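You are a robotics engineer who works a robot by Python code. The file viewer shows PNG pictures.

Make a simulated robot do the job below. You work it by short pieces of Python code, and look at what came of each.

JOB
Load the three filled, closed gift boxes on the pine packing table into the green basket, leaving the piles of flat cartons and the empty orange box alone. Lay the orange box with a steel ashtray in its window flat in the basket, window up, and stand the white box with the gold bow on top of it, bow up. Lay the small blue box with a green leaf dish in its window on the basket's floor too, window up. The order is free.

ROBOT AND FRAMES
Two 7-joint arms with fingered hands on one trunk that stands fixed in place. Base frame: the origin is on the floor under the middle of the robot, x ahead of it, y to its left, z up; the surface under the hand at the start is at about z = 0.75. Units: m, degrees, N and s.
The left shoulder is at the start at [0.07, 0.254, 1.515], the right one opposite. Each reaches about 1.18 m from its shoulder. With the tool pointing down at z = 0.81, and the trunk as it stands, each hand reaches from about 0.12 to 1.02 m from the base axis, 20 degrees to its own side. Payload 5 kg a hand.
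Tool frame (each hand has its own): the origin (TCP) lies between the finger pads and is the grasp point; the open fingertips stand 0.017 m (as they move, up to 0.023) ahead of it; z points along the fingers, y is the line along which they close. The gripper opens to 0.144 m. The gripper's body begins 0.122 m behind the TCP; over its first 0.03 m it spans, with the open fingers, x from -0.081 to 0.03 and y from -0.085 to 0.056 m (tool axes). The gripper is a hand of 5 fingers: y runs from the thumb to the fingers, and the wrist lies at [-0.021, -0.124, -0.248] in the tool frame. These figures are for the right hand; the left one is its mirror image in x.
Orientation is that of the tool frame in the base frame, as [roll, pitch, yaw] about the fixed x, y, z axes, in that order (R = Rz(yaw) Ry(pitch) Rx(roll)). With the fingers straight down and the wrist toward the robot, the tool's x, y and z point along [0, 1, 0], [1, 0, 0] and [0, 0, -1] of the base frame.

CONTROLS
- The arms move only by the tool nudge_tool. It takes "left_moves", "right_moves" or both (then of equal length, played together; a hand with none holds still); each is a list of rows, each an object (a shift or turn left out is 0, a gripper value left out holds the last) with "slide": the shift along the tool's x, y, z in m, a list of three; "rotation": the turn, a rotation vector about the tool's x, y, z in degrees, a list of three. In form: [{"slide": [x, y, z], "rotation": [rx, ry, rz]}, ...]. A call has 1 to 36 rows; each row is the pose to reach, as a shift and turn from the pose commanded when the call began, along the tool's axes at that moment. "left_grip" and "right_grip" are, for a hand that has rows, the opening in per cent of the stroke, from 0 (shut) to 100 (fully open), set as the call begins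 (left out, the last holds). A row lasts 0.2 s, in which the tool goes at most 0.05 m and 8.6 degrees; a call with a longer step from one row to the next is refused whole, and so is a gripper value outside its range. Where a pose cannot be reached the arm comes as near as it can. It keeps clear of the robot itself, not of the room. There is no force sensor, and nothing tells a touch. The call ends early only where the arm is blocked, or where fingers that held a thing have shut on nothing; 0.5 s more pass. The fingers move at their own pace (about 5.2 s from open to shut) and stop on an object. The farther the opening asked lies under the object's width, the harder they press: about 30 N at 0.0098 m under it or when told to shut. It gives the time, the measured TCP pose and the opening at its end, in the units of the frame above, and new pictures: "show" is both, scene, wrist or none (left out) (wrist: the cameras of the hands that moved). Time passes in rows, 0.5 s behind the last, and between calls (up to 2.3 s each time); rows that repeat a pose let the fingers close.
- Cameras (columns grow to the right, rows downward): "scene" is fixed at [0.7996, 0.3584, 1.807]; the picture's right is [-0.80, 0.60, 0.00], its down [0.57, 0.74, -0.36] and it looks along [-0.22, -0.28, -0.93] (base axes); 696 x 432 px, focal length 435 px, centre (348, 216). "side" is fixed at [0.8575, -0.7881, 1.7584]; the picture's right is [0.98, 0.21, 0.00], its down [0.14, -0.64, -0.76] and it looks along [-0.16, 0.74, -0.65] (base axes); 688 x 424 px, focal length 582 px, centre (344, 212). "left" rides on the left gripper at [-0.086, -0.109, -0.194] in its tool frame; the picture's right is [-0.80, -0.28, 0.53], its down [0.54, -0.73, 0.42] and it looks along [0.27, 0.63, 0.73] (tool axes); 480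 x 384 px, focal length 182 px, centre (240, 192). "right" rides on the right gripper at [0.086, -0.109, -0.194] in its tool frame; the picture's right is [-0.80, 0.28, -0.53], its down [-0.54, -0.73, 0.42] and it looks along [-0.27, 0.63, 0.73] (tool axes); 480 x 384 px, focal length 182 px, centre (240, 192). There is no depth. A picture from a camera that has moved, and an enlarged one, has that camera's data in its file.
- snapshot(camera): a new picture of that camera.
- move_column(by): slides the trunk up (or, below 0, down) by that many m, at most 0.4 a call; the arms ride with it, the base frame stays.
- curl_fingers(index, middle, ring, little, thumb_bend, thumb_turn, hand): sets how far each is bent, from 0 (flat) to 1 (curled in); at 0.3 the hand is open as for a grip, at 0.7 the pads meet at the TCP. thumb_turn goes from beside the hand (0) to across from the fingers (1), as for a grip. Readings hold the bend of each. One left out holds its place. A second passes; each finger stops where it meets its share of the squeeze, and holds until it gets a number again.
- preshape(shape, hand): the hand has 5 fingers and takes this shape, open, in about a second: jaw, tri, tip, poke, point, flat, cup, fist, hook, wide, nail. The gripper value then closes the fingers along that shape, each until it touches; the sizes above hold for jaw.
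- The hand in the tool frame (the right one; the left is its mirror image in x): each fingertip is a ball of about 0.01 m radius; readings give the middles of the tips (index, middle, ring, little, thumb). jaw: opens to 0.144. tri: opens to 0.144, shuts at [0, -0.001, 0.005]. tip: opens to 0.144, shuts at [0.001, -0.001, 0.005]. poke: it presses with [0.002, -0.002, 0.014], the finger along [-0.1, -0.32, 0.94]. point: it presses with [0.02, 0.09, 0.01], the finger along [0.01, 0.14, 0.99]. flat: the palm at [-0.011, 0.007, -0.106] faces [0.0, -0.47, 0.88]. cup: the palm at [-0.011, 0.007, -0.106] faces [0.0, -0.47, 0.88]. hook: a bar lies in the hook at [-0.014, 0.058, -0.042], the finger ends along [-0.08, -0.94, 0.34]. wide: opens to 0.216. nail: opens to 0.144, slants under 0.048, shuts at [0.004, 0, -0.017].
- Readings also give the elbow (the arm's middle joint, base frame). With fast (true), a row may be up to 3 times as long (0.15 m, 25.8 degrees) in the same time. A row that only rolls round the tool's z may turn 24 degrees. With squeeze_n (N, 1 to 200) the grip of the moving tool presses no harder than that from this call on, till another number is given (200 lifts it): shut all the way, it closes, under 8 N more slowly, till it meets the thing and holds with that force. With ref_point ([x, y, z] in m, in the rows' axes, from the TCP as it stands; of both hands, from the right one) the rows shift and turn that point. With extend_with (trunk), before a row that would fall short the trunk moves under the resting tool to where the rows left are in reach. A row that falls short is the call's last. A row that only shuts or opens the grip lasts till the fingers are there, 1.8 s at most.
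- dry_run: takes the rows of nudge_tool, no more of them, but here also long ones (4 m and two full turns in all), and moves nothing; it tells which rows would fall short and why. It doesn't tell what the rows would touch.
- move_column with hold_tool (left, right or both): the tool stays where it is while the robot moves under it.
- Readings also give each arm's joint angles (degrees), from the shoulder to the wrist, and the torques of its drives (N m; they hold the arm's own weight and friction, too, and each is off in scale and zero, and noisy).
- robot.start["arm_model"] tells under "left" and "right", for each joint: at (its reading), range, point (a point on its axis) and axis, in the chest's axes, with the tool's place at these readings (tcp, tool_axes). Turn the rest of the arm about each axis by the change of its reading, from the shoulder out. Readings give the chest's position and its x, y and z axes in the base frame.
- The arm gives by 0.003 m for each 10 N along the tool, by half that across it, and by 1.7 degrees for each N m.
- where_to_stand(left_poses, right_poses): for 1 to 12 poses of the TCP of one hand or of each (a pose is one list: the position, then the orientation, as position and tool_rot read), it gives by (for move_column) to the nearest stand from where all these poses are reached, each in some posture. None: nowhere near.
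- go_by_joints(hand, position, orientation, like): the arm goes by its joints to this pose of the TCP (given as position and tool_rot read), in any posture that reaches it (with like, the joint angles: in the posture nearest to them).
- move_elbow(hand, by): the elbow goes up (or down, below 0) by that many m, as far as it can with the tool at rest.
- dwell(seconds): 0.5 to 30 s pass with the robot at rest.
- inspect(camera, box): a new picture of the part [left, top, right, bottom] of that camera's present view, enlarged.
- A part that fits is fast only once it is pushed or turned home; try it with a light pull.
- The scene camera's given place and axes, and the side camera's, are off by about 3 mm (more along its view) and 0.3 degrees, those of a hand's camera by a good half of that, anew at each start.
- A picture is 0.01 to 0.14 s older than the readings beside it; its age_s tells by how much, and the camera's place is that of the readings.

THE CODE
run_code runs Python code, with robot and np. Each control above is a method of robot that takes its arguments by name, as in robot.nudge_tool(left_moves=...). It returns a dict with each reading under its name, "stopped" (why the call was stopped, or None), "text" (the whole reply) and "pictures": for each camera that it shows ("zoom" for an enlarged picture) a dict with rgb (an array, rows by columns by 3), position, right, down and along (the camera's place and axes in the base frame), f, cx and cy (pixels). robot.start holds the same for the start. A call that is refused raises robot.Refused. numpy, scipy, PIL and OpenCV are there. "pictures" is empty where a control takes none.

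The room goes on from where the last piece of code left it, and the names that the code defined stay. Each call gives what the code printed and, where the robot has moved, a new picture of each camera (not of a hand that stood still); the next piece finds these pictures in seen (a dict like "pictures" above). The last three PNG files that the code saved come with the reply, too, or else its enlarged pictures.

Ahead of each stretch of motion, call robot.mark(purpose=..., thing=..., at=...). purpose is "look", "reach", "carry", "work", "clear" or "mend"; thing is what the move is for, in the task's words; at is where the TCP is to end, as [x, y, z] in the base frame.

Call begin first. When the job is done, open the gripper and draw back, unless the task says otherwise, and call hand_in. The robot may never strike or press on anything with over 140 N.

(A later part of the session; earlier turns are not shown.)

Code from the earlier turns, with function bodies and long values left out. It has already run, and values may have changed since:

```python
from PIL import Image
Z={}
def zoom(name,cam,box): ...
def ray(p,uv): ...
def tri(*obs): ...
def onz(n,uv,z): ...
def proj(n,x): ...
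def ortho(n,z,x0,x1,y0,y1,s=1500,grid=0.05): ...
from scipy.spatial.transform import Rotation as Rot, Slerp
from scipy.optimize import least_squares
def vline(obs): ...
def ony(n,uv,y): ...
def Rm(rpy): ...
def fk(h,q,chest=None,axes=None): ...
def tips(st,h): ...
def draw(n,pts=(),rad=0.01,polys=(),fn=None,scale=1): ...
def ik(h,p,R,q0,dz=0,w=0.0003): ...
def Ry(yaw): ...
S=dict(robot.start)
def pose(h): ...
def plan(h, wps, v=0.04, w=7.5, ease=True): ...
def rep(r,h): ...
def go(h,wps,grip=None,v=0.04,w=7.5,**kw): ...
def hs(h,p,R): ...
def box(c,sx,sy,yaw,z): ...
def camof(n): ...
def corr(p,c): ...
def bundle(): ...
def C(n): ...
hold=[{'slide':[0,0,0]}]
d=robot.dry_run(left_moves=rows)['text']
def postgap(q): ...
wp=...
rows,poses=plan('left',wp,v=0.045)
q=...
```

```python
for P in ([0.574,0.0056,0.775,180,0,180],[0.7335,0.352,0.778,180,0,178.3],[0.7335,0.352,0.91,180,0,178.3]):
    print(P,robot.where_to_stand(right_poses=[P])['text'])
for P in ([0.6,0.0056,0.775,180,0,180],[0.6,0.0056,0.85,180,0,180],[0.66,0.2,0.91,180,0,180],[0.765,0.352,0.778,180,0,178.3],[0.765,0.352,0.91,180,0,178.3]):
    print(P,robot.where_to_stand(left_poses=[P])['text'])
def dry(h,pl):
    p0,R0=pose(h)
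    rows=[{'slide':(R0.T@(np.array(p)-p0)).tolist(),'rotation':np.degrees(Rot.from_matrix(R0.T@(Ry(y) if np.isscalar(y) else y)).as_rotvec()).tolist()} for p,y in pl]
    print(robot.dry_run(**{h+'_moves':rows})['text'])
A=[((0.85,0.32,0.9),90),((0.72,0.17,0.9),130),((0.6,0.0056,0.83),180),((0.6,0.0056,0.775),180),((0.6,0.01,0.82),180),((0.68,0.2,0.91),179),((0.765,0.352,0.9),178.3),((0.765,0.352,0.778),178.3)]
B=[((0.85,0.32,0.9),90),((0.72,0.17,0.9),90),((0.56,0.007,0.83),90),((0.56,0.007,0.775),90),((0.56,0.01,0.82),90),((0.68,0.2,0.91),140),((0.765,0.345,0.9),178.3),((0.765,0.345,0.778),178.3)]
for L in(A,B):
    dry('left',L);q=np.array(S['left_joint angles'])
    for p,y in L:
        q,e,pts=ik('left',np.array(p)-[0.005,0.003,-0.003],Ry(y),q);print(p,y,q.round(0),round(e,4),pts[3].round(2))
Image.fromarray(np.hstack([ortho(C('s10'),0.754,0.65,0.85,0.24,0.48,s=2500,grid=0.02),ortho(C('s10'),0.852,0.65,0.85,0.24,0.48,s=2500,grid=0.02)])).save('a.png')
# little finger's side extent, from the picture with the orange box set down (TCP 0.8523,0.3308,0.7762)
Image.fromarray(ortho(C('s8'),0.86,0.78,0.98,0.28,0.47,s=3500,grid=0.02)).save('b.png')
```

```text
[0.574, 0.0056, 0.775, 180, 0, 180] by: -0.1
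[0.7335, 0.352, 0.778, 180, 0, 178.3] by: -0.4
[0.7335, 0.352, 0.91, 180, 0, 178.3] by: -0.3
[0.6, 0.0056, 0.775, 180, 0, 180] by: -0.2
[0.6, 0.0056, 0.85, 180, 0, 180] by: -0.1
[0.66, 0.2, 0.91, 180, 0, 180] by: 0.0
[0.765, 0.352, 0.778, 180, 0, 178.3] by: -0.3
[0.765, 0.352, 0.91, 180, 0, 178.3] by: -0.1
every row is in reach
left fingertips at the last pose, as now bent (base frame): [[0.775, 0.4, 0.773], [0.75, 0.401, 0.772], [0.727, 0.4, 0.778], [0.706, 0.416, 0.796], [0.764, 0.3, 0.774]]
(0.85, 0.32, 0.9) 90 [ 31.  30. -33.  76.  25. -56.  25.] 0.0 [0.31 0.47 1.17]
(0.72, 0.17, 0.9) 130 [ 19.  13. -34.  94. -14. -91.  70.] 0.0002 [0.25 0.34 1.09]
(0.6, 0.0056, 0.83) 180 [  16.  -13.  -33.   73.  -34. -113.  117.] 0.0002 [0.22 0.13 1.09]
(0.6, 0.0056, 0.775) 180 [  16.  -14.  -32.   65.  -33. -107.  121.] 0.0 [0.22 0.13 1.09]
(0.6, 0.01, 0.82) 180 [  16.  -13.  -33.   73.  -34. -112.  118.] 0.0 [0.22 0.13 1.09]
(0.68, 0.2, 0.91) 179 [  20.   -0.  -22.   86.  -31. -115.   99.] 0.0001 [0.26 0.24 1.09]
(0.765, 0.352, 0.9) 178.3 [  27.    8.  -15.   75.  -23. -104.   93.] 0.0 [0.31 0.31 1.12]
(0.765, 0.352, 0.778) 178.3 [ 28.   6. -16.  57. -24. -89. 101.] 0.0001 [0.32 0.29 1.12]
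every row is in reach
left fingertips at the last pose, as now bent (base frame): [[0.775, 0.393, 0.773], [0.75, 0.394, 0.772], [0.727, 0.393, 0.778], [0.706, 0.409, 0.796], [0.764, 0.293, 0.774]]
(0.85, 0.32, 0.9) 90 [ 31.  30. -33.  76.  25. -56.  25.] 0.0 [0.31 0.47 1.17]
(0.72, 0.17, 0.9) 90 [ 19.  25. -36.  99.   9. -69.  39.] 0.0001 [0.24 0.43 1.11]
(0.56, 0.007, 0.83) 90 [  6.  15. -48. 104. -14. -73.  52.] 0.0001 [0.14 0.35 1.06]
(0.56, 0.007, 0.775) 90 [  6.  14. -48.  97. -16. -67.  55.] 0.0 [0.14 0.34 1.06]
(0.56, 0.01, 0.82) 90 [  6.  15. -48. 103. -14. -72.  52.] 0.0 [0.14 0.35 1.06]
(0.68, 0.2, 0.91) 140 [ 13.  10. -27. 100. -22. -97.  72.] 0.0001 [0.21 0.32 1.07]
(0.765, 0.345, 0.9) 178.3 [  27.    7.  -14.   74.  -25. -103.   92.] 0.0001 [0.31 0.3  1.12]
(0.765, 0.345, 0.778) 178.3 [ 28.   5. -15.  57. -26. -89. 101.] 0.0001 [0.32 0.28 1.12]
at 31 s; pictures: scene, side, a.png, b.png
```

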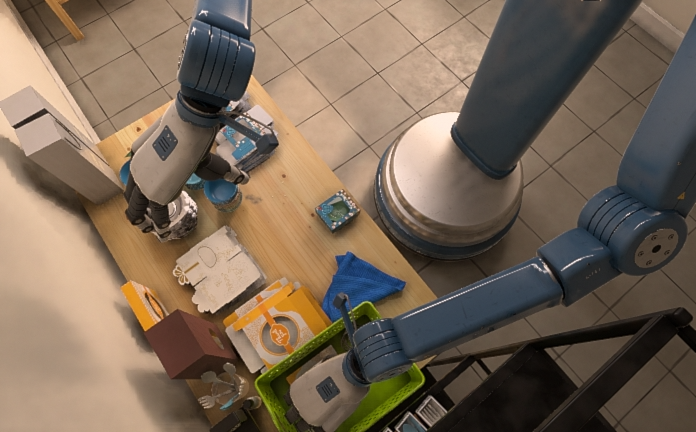

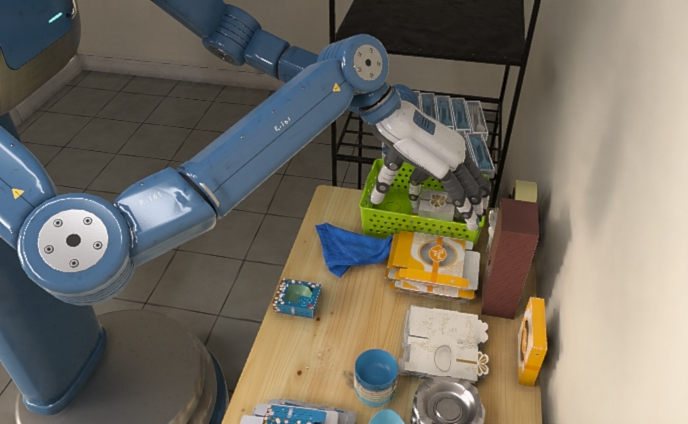

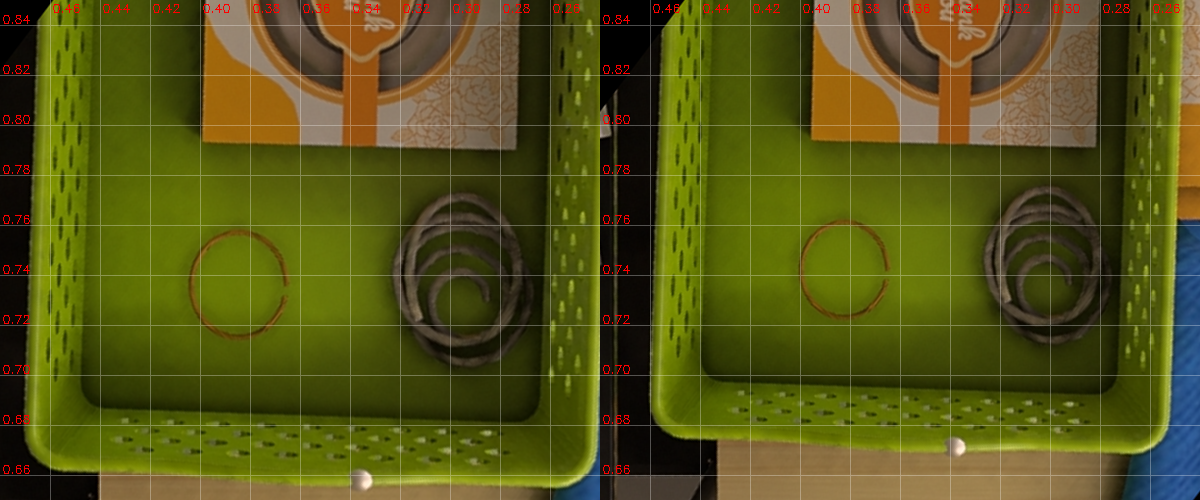

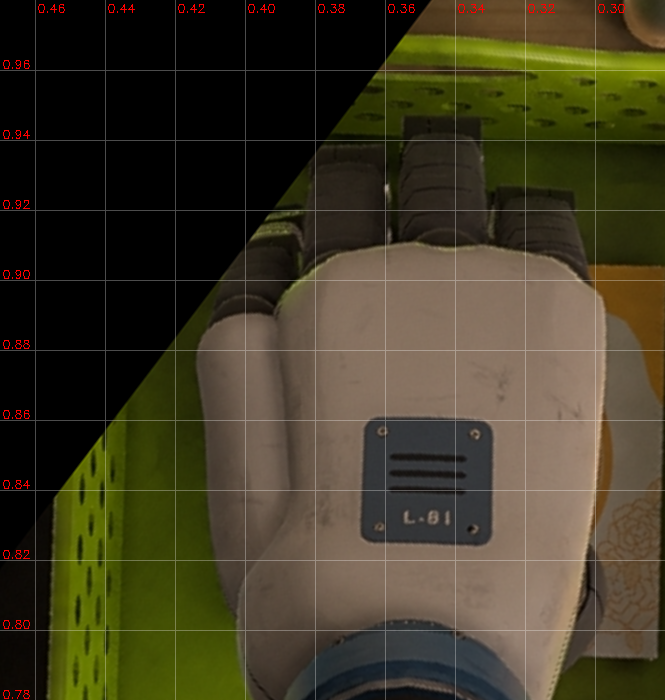

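```python
robot.mark(purpose='clear',thing='white box with the gold bow',at=[0.853,0.329,0.88])
r=robot.nudge_tool(left_moves=hold,left_grip=74);rep(r,'left')
assert r['left_finger_gap']>0.095
robot.mark(purpose='reach',thing='small blue box with the leaf dish',at=[0.556,0.0045,0.774])
wp=[((0.853,0.329,0.865),88.5),((0.83,0.30,0.905),88.7),((0.72,0.17,0.91),89.3),((0.585,0.028,0.87),90),((0.562,0.0045,0.83),90)]
rows,poses=plan('left',wp)
d=robot.dry_run(left_moves=rows)['text'];print(len(rows),d)
if 'every row is in reach' in d:
    r=go('left',wp,grip=100)
    zoom('l12','left',[150,130,400,340]);zoom('s13','scene',[235,290,445,432]);zoom('d13','side',[200,220,400,360])
    draw(C('l12'),tips(S,'left'),polys=[box((0.5803,0.019),.0893,.0753,0,0.781),box((0.5803,0.019),.0893,.0753,0,0.75)],fn='a.png',scale=2)
    Image.fromarray(Z['s13']['rgb']).save('b.png');Image.fromarray(Z['d13']['rgb']).save('c.png')
```

```text
stopped None t 32.8
  position [0.8556, 0.3305, 0.8223]
  tool_rot [180.0, 0.3, 88.6]
  finger_gap 0.1063
  bend [0.41, 0.4, 0.41, 0.41, 0.4, 0.99]
  fingertips [[-0.0084, 0.063, 0.006], [0.0153, 0.063, 0.0067], [0.0386, 0.0642, 0.0005], [0.0602, 0.0649, -0.0187], [-0.0005, -0.0652, 0.0041]]
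  joint angles [30.5, 27.2, -34.4, 65.4, 26.4, -45.9, 19.8]
  joint torques [40.01, 9.7, 14.54, 13.14, -0.07, 2.23, -0.04]
  elbow [0.3107, 0.449, 1.163]
  chest [0.0087, 0.0006, 1.5153]
16 every row is in reach
left fingertips at the last pose, as now bent (base frame): [[0.626, -0.003, 0.822], [0.625, 0.021, 0.822], [0.626, 0.045, 0.828], [0.627, 0.066, 0.847], [0.498, 0.005, 0.824]]
stopped None t 37.1
  position [0.5623, 0.0061, 0.8289]
  tool_rot [-179.9, -0.1, 90.1]
  finger_gap 0.1381
  bend [0.31, 0.3, 0.3, 0.3, 0.32, 0.97]
  fingertips [[-0.0095, 0.0793, 0.0055], [0.016, 0.0821, 0.0067], [0.0391, 0.0827, 0.0002], [0.0609, 0.0804, -0.027], [-0.0005, -0.0829, 0.0023]]
  joint angles [7.1, 15.6, -48.6, 103.9, -13.6, -73.2, 53.3]
  joint torques [20.42, -6.57, 7.86, 16.01, -1.35, 1.5, -0.02]
  elbow [0.1509, 0.354, 1.0656]
  chest [0.0074, 0.0013, 1.5138]
at 37 s; pictures: scene, left, side, a.png, b.png, c.png
```

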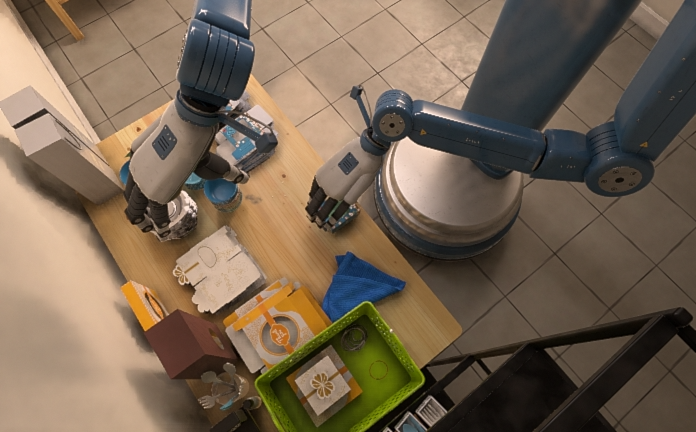

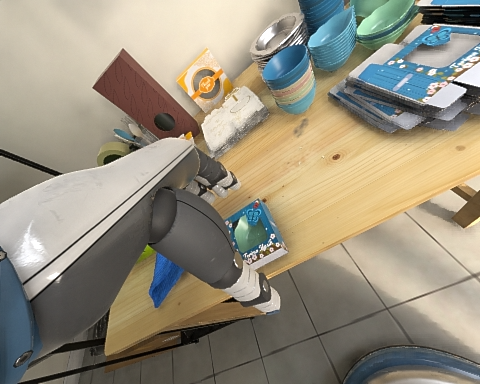

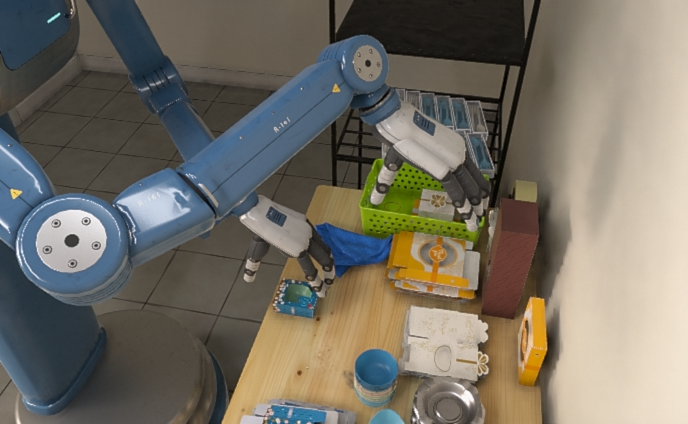

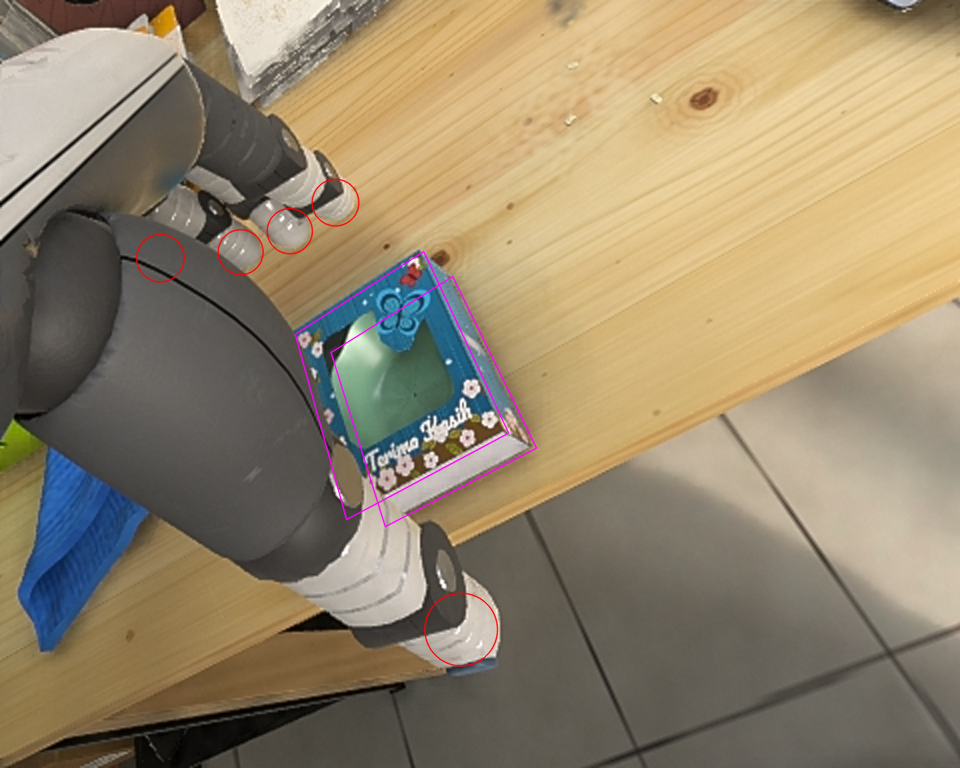

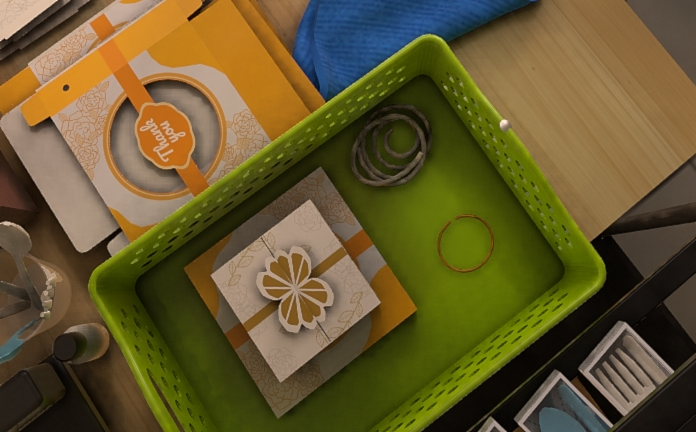

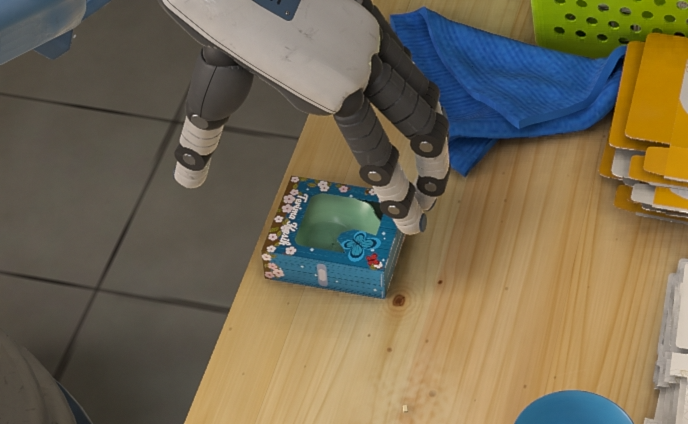

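```python
r=go('left',[((0.561,0.005,0.788),90),((0.557,0.005,0.773),90)],v=0.022,squeeze_n=12)
r=robot.curl_fingers(hand='left',index=0.365,middle=0.355,ring=0.35,thumb_bend=0.7);rep(r,'left');print(r['text'])
zoom('l13','left',[150,130,400,340]);zoom('d14','side',[220,240,380,350])
```

```text
stopped None t 38.6
  position [0.5576, 0.0046, 0.772]
  tool_rot [180.0, -0.1, 90.1]
  finger_gap 0.1381
  bend [0.31, 0.3, 0.3, 0.3, 0.32, 0.97]
  fingertips [[-0.0095, 0.0793, 0.0055], [0.016, 0.0821, 0.0067], [0.0391, 0.0827, 0.0002], [0.0609, 0.0804, -0.027], [-0.0005, -0.0829, 0.0023]]
  joint angles [6.2, 15.0, -49.6, 97.0, -15.9, -66.6, 56.3]
  joint torques [19.85, -6.58, 8.19, 16.32, -1.38, 1.15, 0.01]
  elbow [0.1454, 0.3507, 1.0585]
  chest [0.0074, 0.0014, 1.5138]
stopped None t 39.8
  position [0.5577, 0.0048, 0.7721]
  tool_rot [-179.9, -0.1, 90.1]
  finger_gap 0.1123
  bend [0.28, 0.35, 0.35, 0.3, 0.35, 0.98]
  fingertips [[-0.0091, 0.0856, 0.0028], [0.0149, 0.0733, 0.0064], [0.0389, 0.0739, 0.0012], [0.0609, 0.0804, -0.027], [-0.0049, -0.0416, 0.0087]]
  joint angles [6.2, 15.0, -49.6, 97.0, -15.9, -66.6, 56.3]
  joint torques [19.5, -6.01, 7.16, 16.14, -1.46, 1.37, 0.02]
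  elbow [0.1454, 0.3507, 1.0585]
  chest [0.0074, 0.0013, 1.5137]
t: 39.8
left_position: [0.5577, 0.0048, 0.7721]
left_tool_rot: [-179.9, -0.1, 90.1]
left_finger_gap: 0.1123
left_shape: fingers
left_bend: [0.28, 0.35, 0.35, 0.3, 0.35, 0.98]
left_fingertips: [[-0.0091, 0.0856, 0.0028], [0.0149, 0.0733, 0.0064], [0.0389, 0.0739, 0.0012], [0.0609, 0.0804, -0.027], [-0.0049, -0.0416, 0.0087]]
left_joint angles: [6.2, 15.0, -49.6, 97.0, -15.9, -66.6, 56.3]
left_joint torques: [19.5, -6.01, 7.16, 16.14, -1.46, 1.37, 0.02]
left_elbow: [0.1454, 0.3507, 1.0585]
right_position: [0.8329, -0.0185, 1.1163]
right_tool_rot: [-179.8, 0.1, 90.0]
right_finger_gap: 0.1436
right_shape: jaw
right_bend: [0.3, 0.3, 0.3, 0.3, 0.3, 0.97]
right_fingertips: [[0.0087, 0.0809, 0.0044], [-0.0157, 0.0818, 0.0061], [-0.0387, 0.0826, 0.0], [-0.0614, 0.0792, -0.0264], [0.0, -0.0827, 0.0037]]
right_joint angles: [56.8, 20.1, -61.4, 90.6, 26.9, -83.5, 56.4]
right_joint torques: [39.63, -1.82, 15.44, 9.18, -2.47, 1.1, -0.25]
right_elbow: [0.4539, -0.3851, 1.2833]
trunk travel left (down, up): [-0.613, 0.327]
chest position: [0.0074, 0.0013, 1.5137]
chest axes: [[1.0, 0.0, -0.0051], [0.0, 1.0, 0.0001], [0.0051, -0.0001, 1.0]]
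at 40 s; pictures: scene, left, side, 097_zoom.png, 098_zoom.png
```

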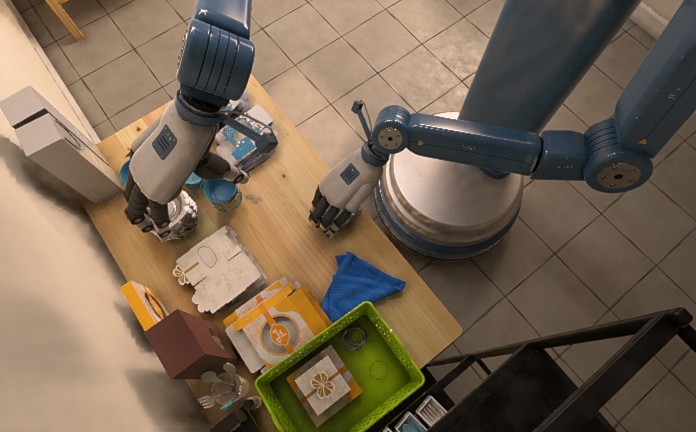

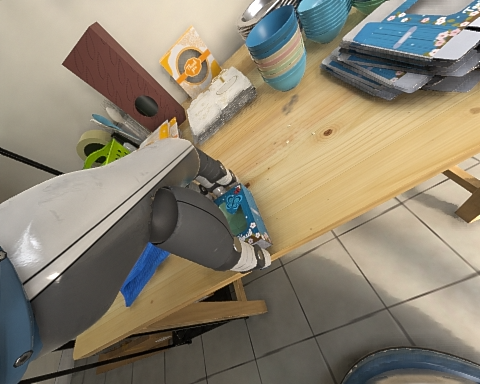

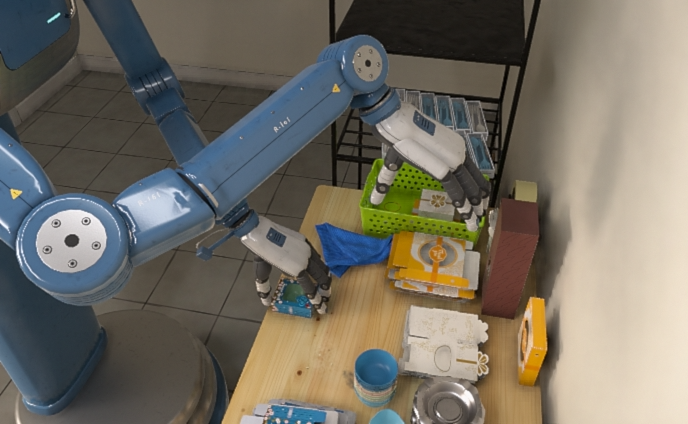

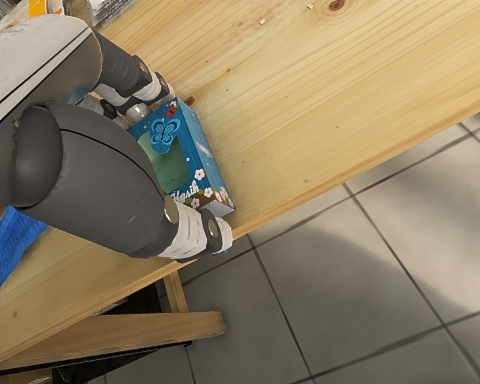

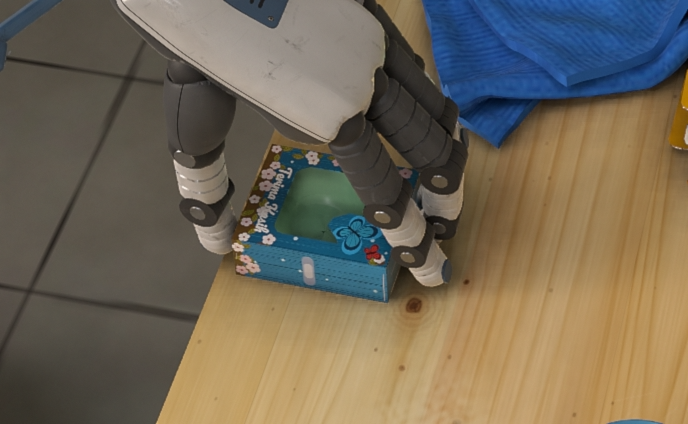

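```python
sn=robot.snapshot(camera='left');print(sn['text'],[k for k in sn])
print(robot.dry_run(left_moves=hold)['text'])
zoom('l14','left',[190,160,310,280]);zoom('d15','side',[245,265,345,330]);zoom('s15','scene',[295,175,385,245])
bx=[box((0.5803,0.019),.0893,.0753,0,0.781)]
draw(C('l14'),tips(S,'left'),polys=bx,fn='a.png',scale=2);draw(C('d15'),tips(S,'left'),polys=bx,fn='b.png',scale=1.5);draw(C('s15'),tips(S,'left'),polys=bx,fn='c.png',scale=1.5)
```

```text
taken ['stopped', 'text', 'taken', 'pictures']
every row is in reach
left fingertips at the last pose, as now bent (base frame): [[0.642, -0.004, 0.769], [0.63, 0.02, 0.766], [0.631, 0.043, 0.773], [0.637, 0.065, 0.8], [0.519, 0.0, 0.763]]
at 40 s; pictures: scene, side, a.png, b.png, c.png
```

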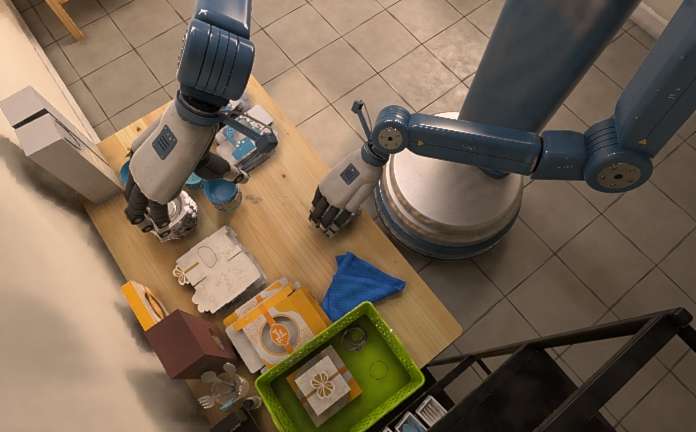

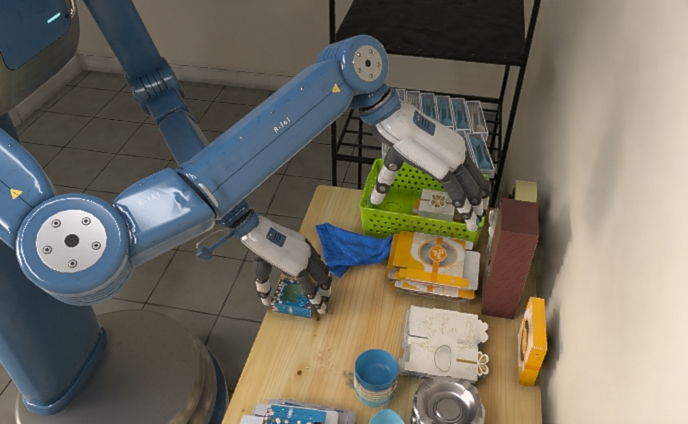

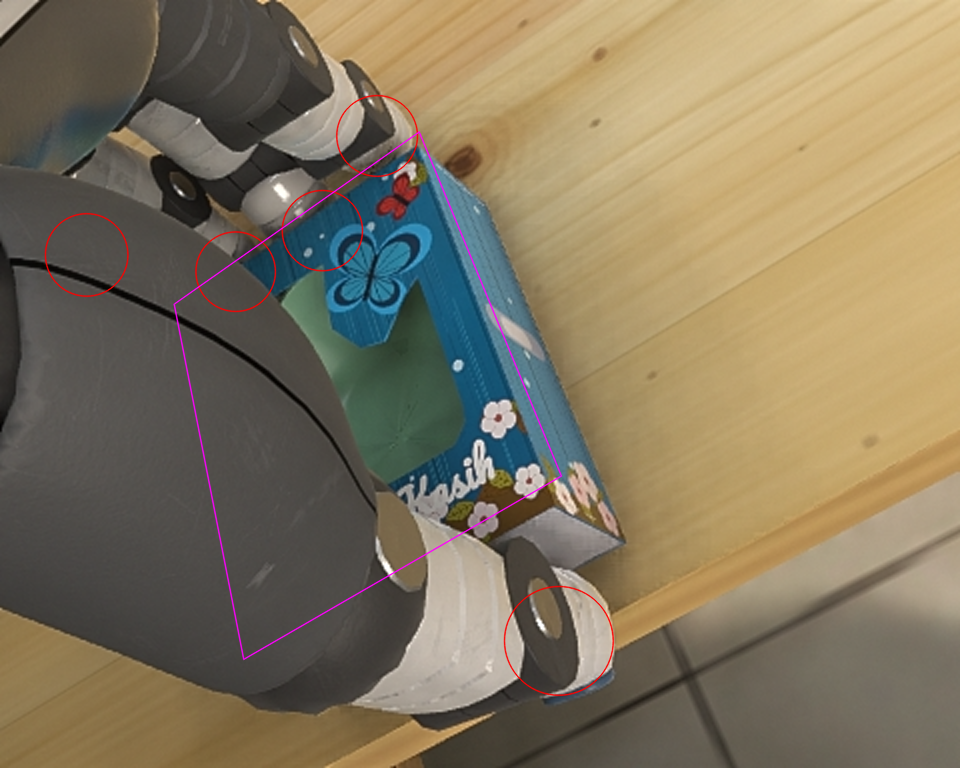

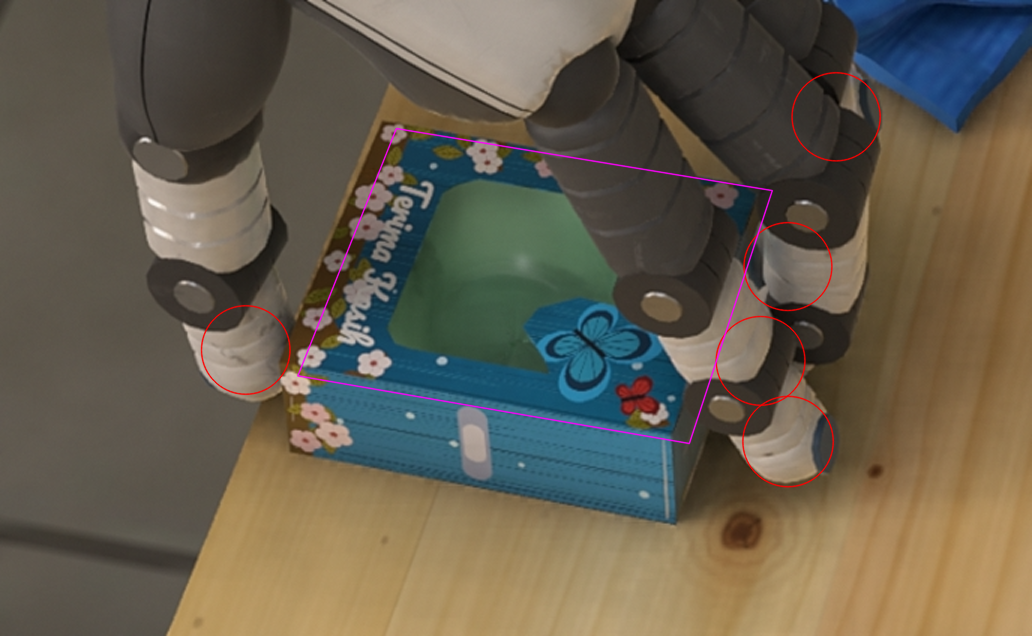

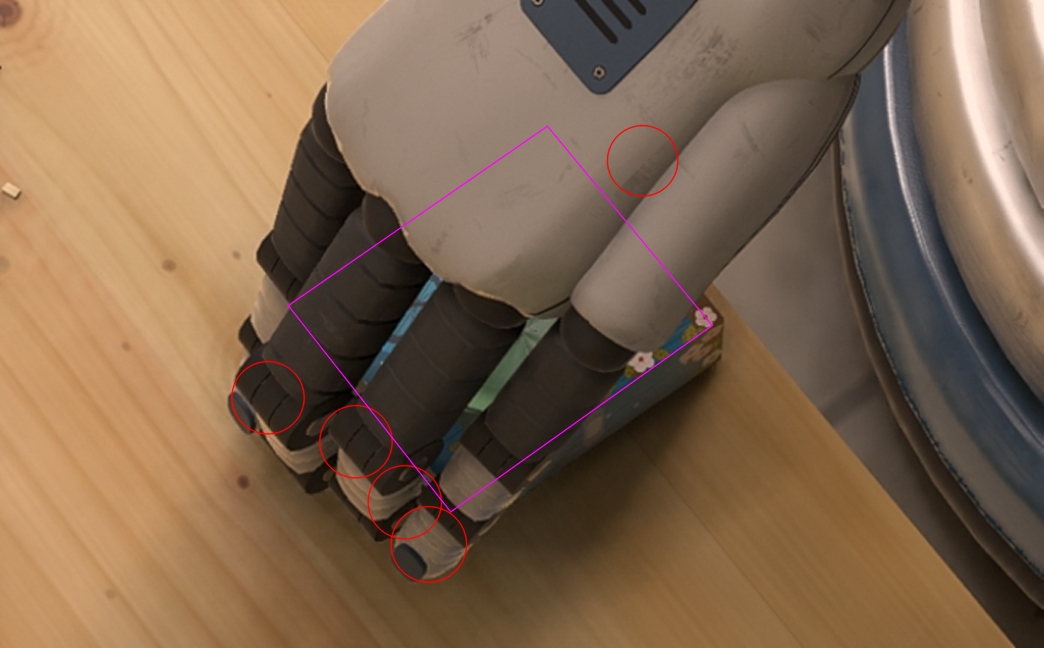

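```python
def ony2(p,uv,y):
    o,d=ray(p,uv);return o+d*(y-o[1])/d[1]
for n,P,uvs in [('d13',(0.5623,0.0061,0.8289),[(378,175),(394,211)]),('d15',(0.5577,0.0048,0.7721),[(660/1.5,307/1.5),(726/1.5,410/1.5)]),('d11',(0.5901,-0.1055,0.7921),[(376,259),(372,289)]),('d10',(0.5889,-0.1044,0.8446),[(378,233),(393,269)])]:
    print(n,[np.round(ony2(C(n),uv,P[1]-0.02)-P,4) for uv in uvs])
r=robot.curl_fingers(hand='left',index=0.55,middle=0.42,ring=0.40,thumb_bend=0.8);rep(r,'left')
zoom('l15','left',[190,160,310,280]);zoom('d16','side',[245,265,345,330])
draw(C('l15'),tips(S,'left'),polys=bx,fn='a.png',scale=2);draw(C('d16'),tips(S,'left'),polys=bx,fn='b.png',scale=1.5)
```

```text
d13 [array([ 0.0615, -0.02  ,  0.0491]), array([ 0.0716, -0.02  ,  0.0153])]
d15 [array([ 0.0612, -0.02  ,  0.0487]), array([ 0.0749, -0.02  ,  0.018 ])]
d11 [array([ 0.0602, -0.02  ,  0.0472]), array([ 0.0563, -0.02  ,  0.0144])]
d10 [array([ 0.0645, -0.02  ,  0.0507]), array([ 0.073 , -0.02  ,  0.0173])]
stopped None t 40.8
  position [0.5576, 0.0048, 0.772]
  tool_rot [-179.9, -0.1, 90.1]
  finger_gap 0.0963
  bend [0.35, 0.37, 0.38, 0.3, 0.36, 0.97]
  fingertips [[-0.0096, 0.072, 0.007], [0.0164, 0.0687, 0.0049], [0.0394, 0.0671, 0.0002], [0.0609, 0.0804, -0.027], [-0.0063, -0.0383, 0.0093]]
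  joint angles [6.2, 15.0, -49.6, 97.0, -15.9, -66.6, 56.3]
  joint torques [20.04, -6.67, 7.31, 16.14, -1.43, 1.4, -0.03]
  elbow [0.1454, 0.3507, 1.0585]
  chest [0.0074, 0.0013, 1.5137]
at 41 s; pictures: scene, left, side, a.png, b.png
```

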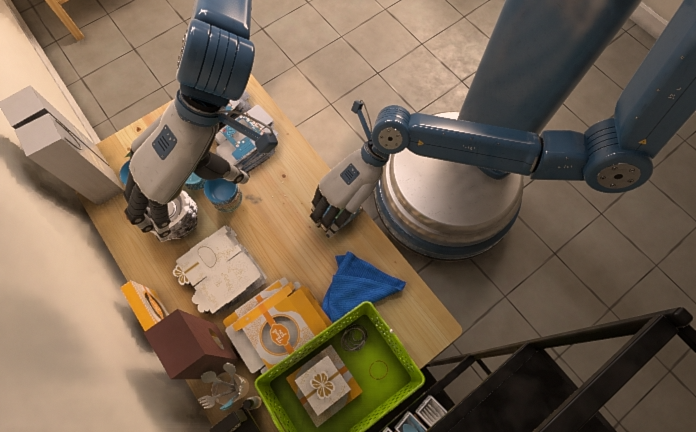

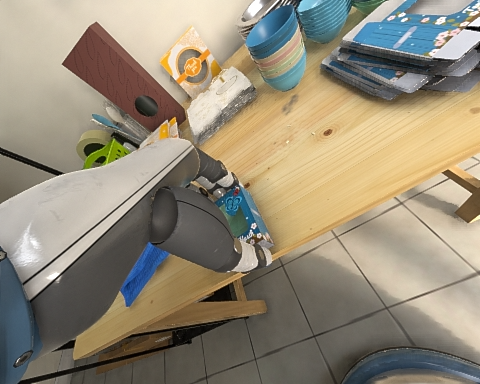

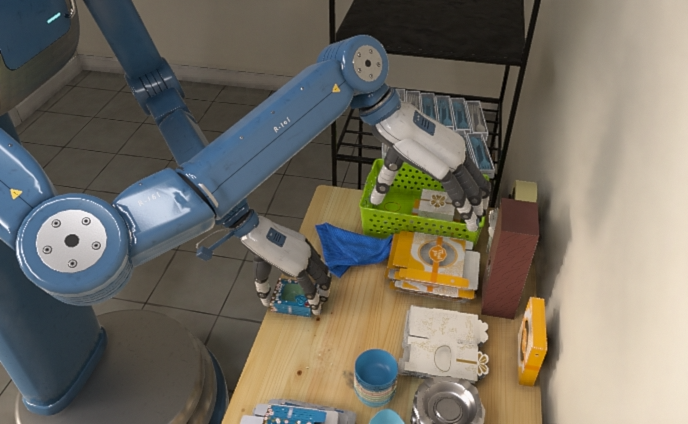

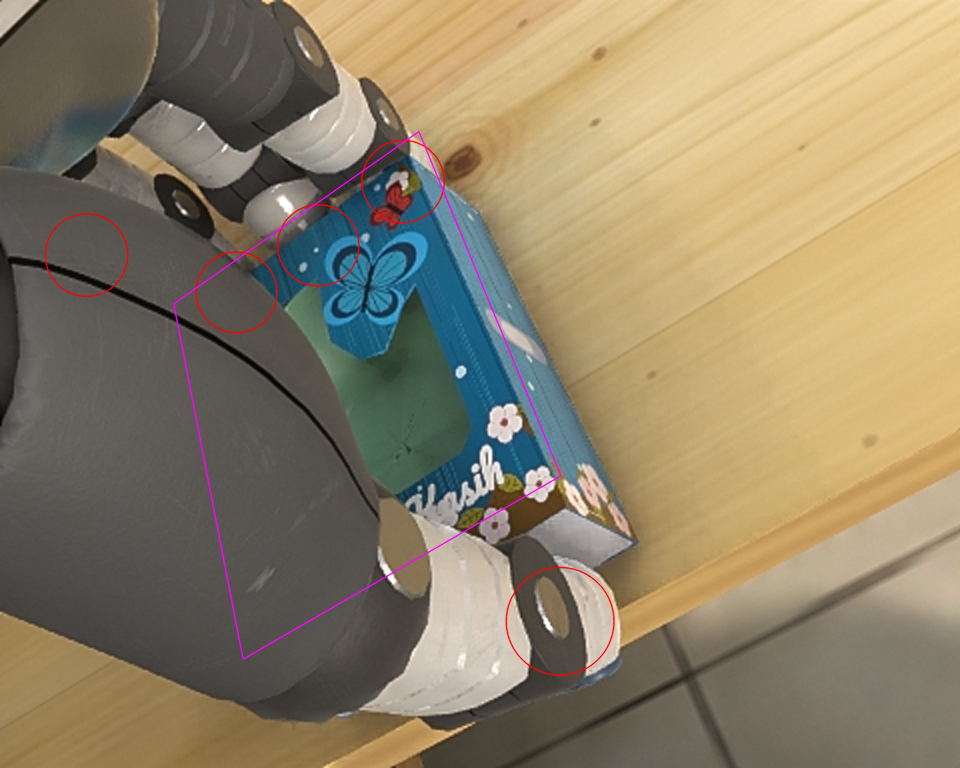

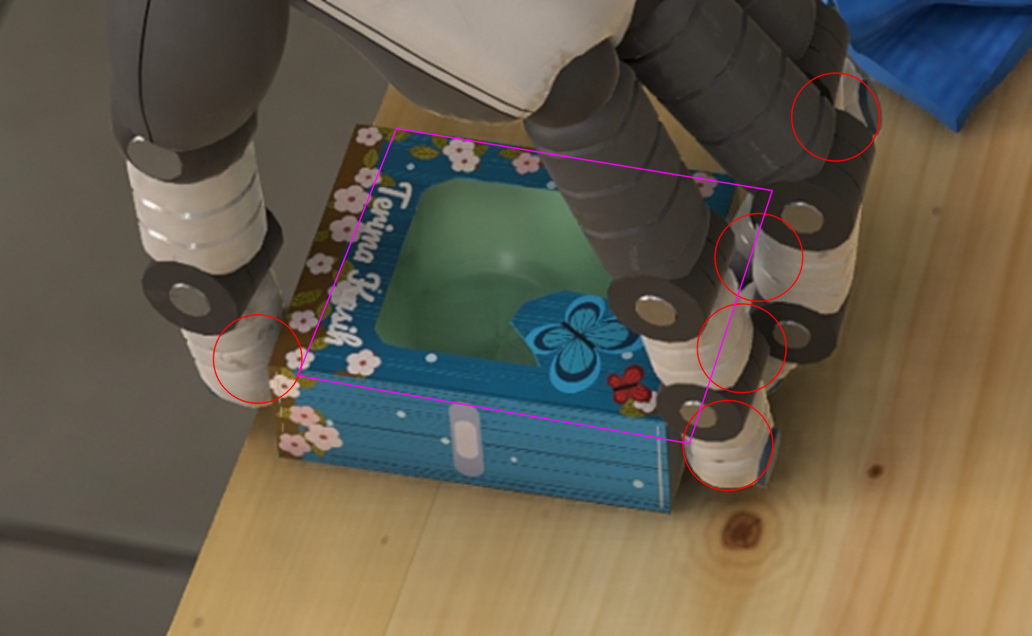

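```python
robot.mark(purpose='carry',thing='small blue box with the leaf dish',at=[0.761,0.349,0.777])
r=go('left',[((0.559,0.007,0.80),90.1),((0.568,0.024,0.835),93)],v=0.025)
zoom('l16','left',[190,160,310,280]);zoom('d17','side',[235,235,355,325])
Image.fromarray(np.hstack([Z['l15']['rgb'],Z['l16']['rgb']])).save('a.png');Image.fromarray(Z['d17']['rgb']).save('b.png')
```

```text
stopped None t 42.2
  position [0.5672, 0.0235, 0.8349]
  tool_rot [-180.0, 0.0, 93.0]
  finger_gap 0.0947
  bend [0.36, 0.4, 0.4, 0.3, 0.35, 0.97]
  fingertips [[-0.0097, 0.0686, 0.0083], [0.0162, 0.0652, 0.0053], [0.0398, 0.0645, 0.0023], [0.0609, 0.0804, -0.027], [-0.0059, -0.0417, 0.0083]]
  joint angles [6.4, 16.0, -46.6, 105.1, -13.7, -74.5, 53.9]
  joint torques [20.74, -5.81, 7.9, 16.08, -1.55, 1.36, -0.16]
  elbow [0.1432, 0.3613, 1.0647]
  chest [0.0075, 0.0013, 1.5137]
at 42 s; pictures: scene, left, side, a.png, b.png
```

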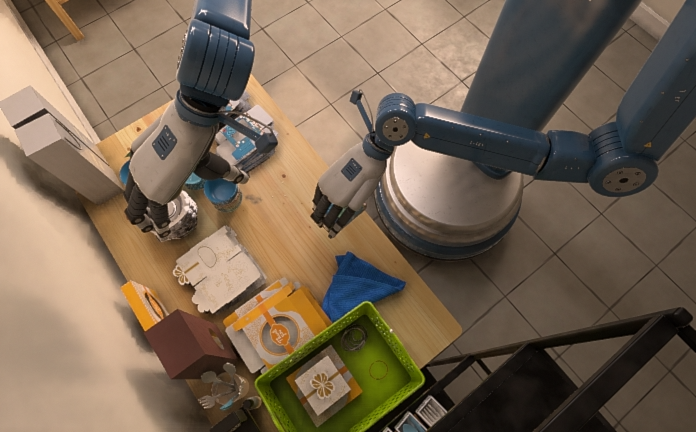

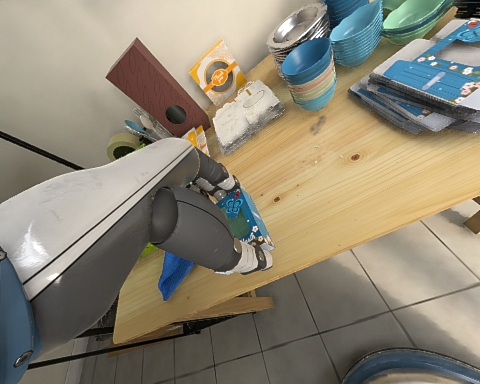

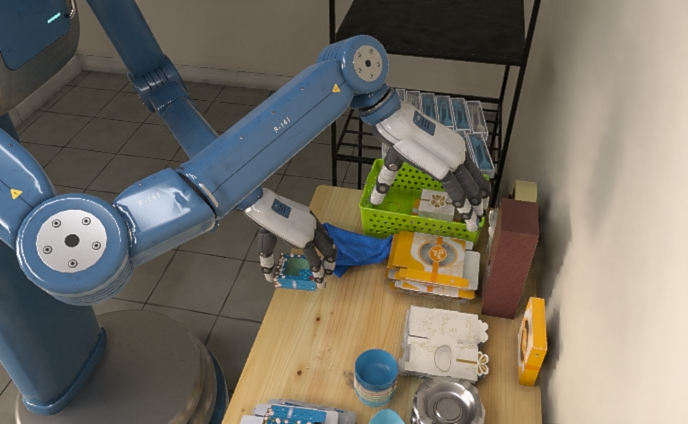

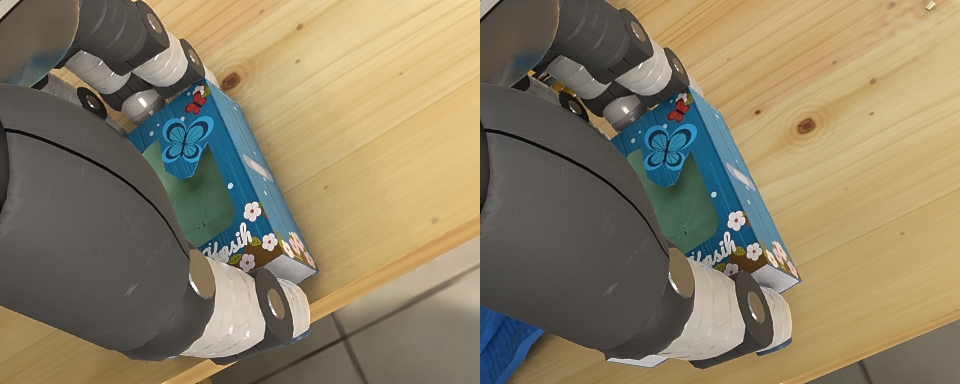

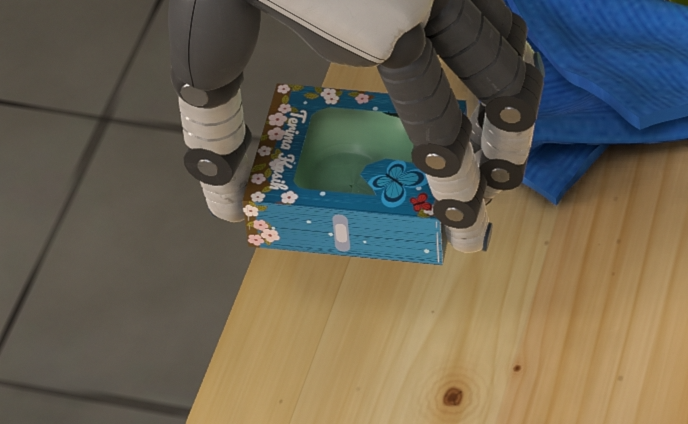

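```python
BD=np.array([.0893,.0753,.031])/2
def fitbox(obs,x0):
    def f(x):
        R=Rot.from_euler('xyz',x[3:],degrees=True).as_matrix()
        return np.concatenate([(proj(C(n),x[:3]+R@(BD*c))-uv) for n,c,uv in obs])
    s=least_squares(f,x0,x_scale=[.001]*3+[1]*3);return s.x,np.abs(s.fun).max()
xb,e=fitbox([('d17',(-1,-1,1),(244,198)),('d17',(-1,1,1),(277,84)),('d17',(1,1,1),(465,101)),('d17',(-1,-1,-1),(250,247)),('d17',(1,-1,-1),(443,264)),('l16',(1,-1,1),(210,87)),('l16',(-1,-1,1),(284,262)),('l16',(-1,-1,-1),(321,282)),('l16',(-1,1,-1),(162,367))],[.58,.04,.83,0,0,5])
p,R=pose('left');print(xb.round(4),e,'in tool',(R.T@(xb[:3]-p)).round(4))
wp=[((0.62,0.125,0.90),114),((0.70,0.26,0.925),150),((0.752,0.338,0.91),172),((0.761,0.348,0.885),176)]
rows,poses=plan('left',wp,v=0.035,w=7)
print(np.round([p for p,R in poses],3));print(robot.dry_run(left_moves=rows)['text'])
```

```text
[0.5792 0.0406 0.8301 1.2812 0.689  4.6855] 4.863575201069011 in tool [0.0164 0.0129 0.0048]
[[0.571 0.031 0.841]
 [0.581 0.051 0.857]
 [0.594 0.077 0.876]
 [0.609 0.104 0.892]
 [0.625 0.133 0.902]
 [0.64  0.161 0.91 ]
 [0.656 0.187 0.916]
 [0.671 0.212 0.921]
 [0.686 0.237 0.924]
 [0.701 0.262 0.925]
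 [0.718 0.288 0.923]
 [0.734 0.314 0.919]
 [0.751 0.337 0.911]
 [0.759 0.346 0.893]
 [0.761 0.348 0.885]]
every row is in reach
left fingertips at the last pose, as now bent (base frame): [[0.777, 0.415, 0.878], [0.75, 0.414, 0.881], [0.726, 0.414, 0.884], [0.706, 0.432, 0.913], [0.765, 0.305, 0.877]]
at 42 s; pictures: scene, side
```

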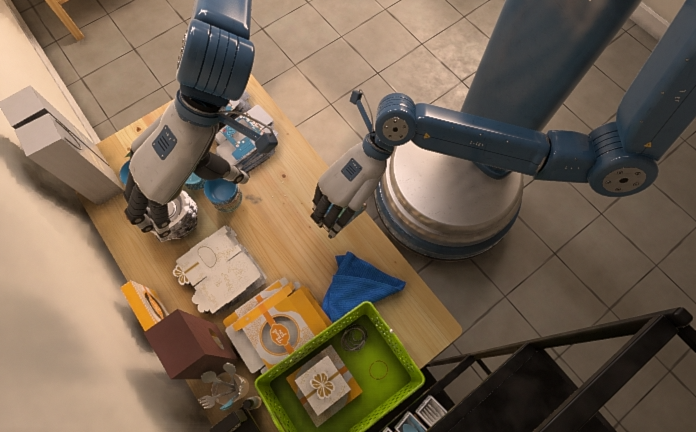

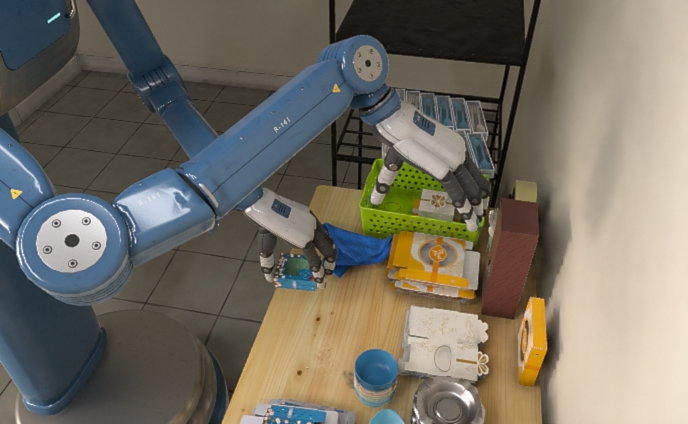

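```python
wp[-1]=((0.762,0.348,0.885),177)
r=go('left',wp,v=0.035,w=7)
zoom('l17','left',[190,160,310,280]);zoom('d18','side',[345,125,465,215]);zoom('s16','scene',[310,290,450,410]);zoom('l18','left',[130,90,430,350])
Image.fromarray(np.hstack([Z['l16']['rgb'],Z['l17']['rgb']])).save('a.png');Image.fromarray(Z['d18']['rgb']).save('b.png')
Image.fromarray(np.hstack([ortho(C('s16'),0.925,0.65,0.85,0.26,0.48,s=2800,grid=0.02),ortho(C('s16'),0.852,0.65,0.85,0.26,0.48,s=2800,grid=0.02)])).save('c.png')
```

```text
stopped None t 46.3
  position [0.7638, 0.3468, 0.8864]
  tool_rot [180.0, 0.0, 176.6]
  finger_gap 0.0947
  bend [0.36, 0.4, 0.4, 0.3, 0.35, 0.97]
  fingertips [[-0.0097, 0.0686, 0.0083], [0.0161, 0.065, 0.0059], [0.0398, 0.0645, 0.0023], [0.0609, 0.0804, -0.027], [-0.0068, -0.0423, 0.0094]]
  joint angles [25.6, 7.1, -14.0, 75.0, -25.1, -101.4, 91.8]
  joint torques [38.34, 1.33, 4.46, 15.05, -2.19, -0.15, 0.05]
  elbow [0.3012, 0.3049, 1.1105]
  chest [0.0094, 0.0009, 1.5135]
at 46 s; pictures: scene, left, side, a.png, b.png, c.png
```

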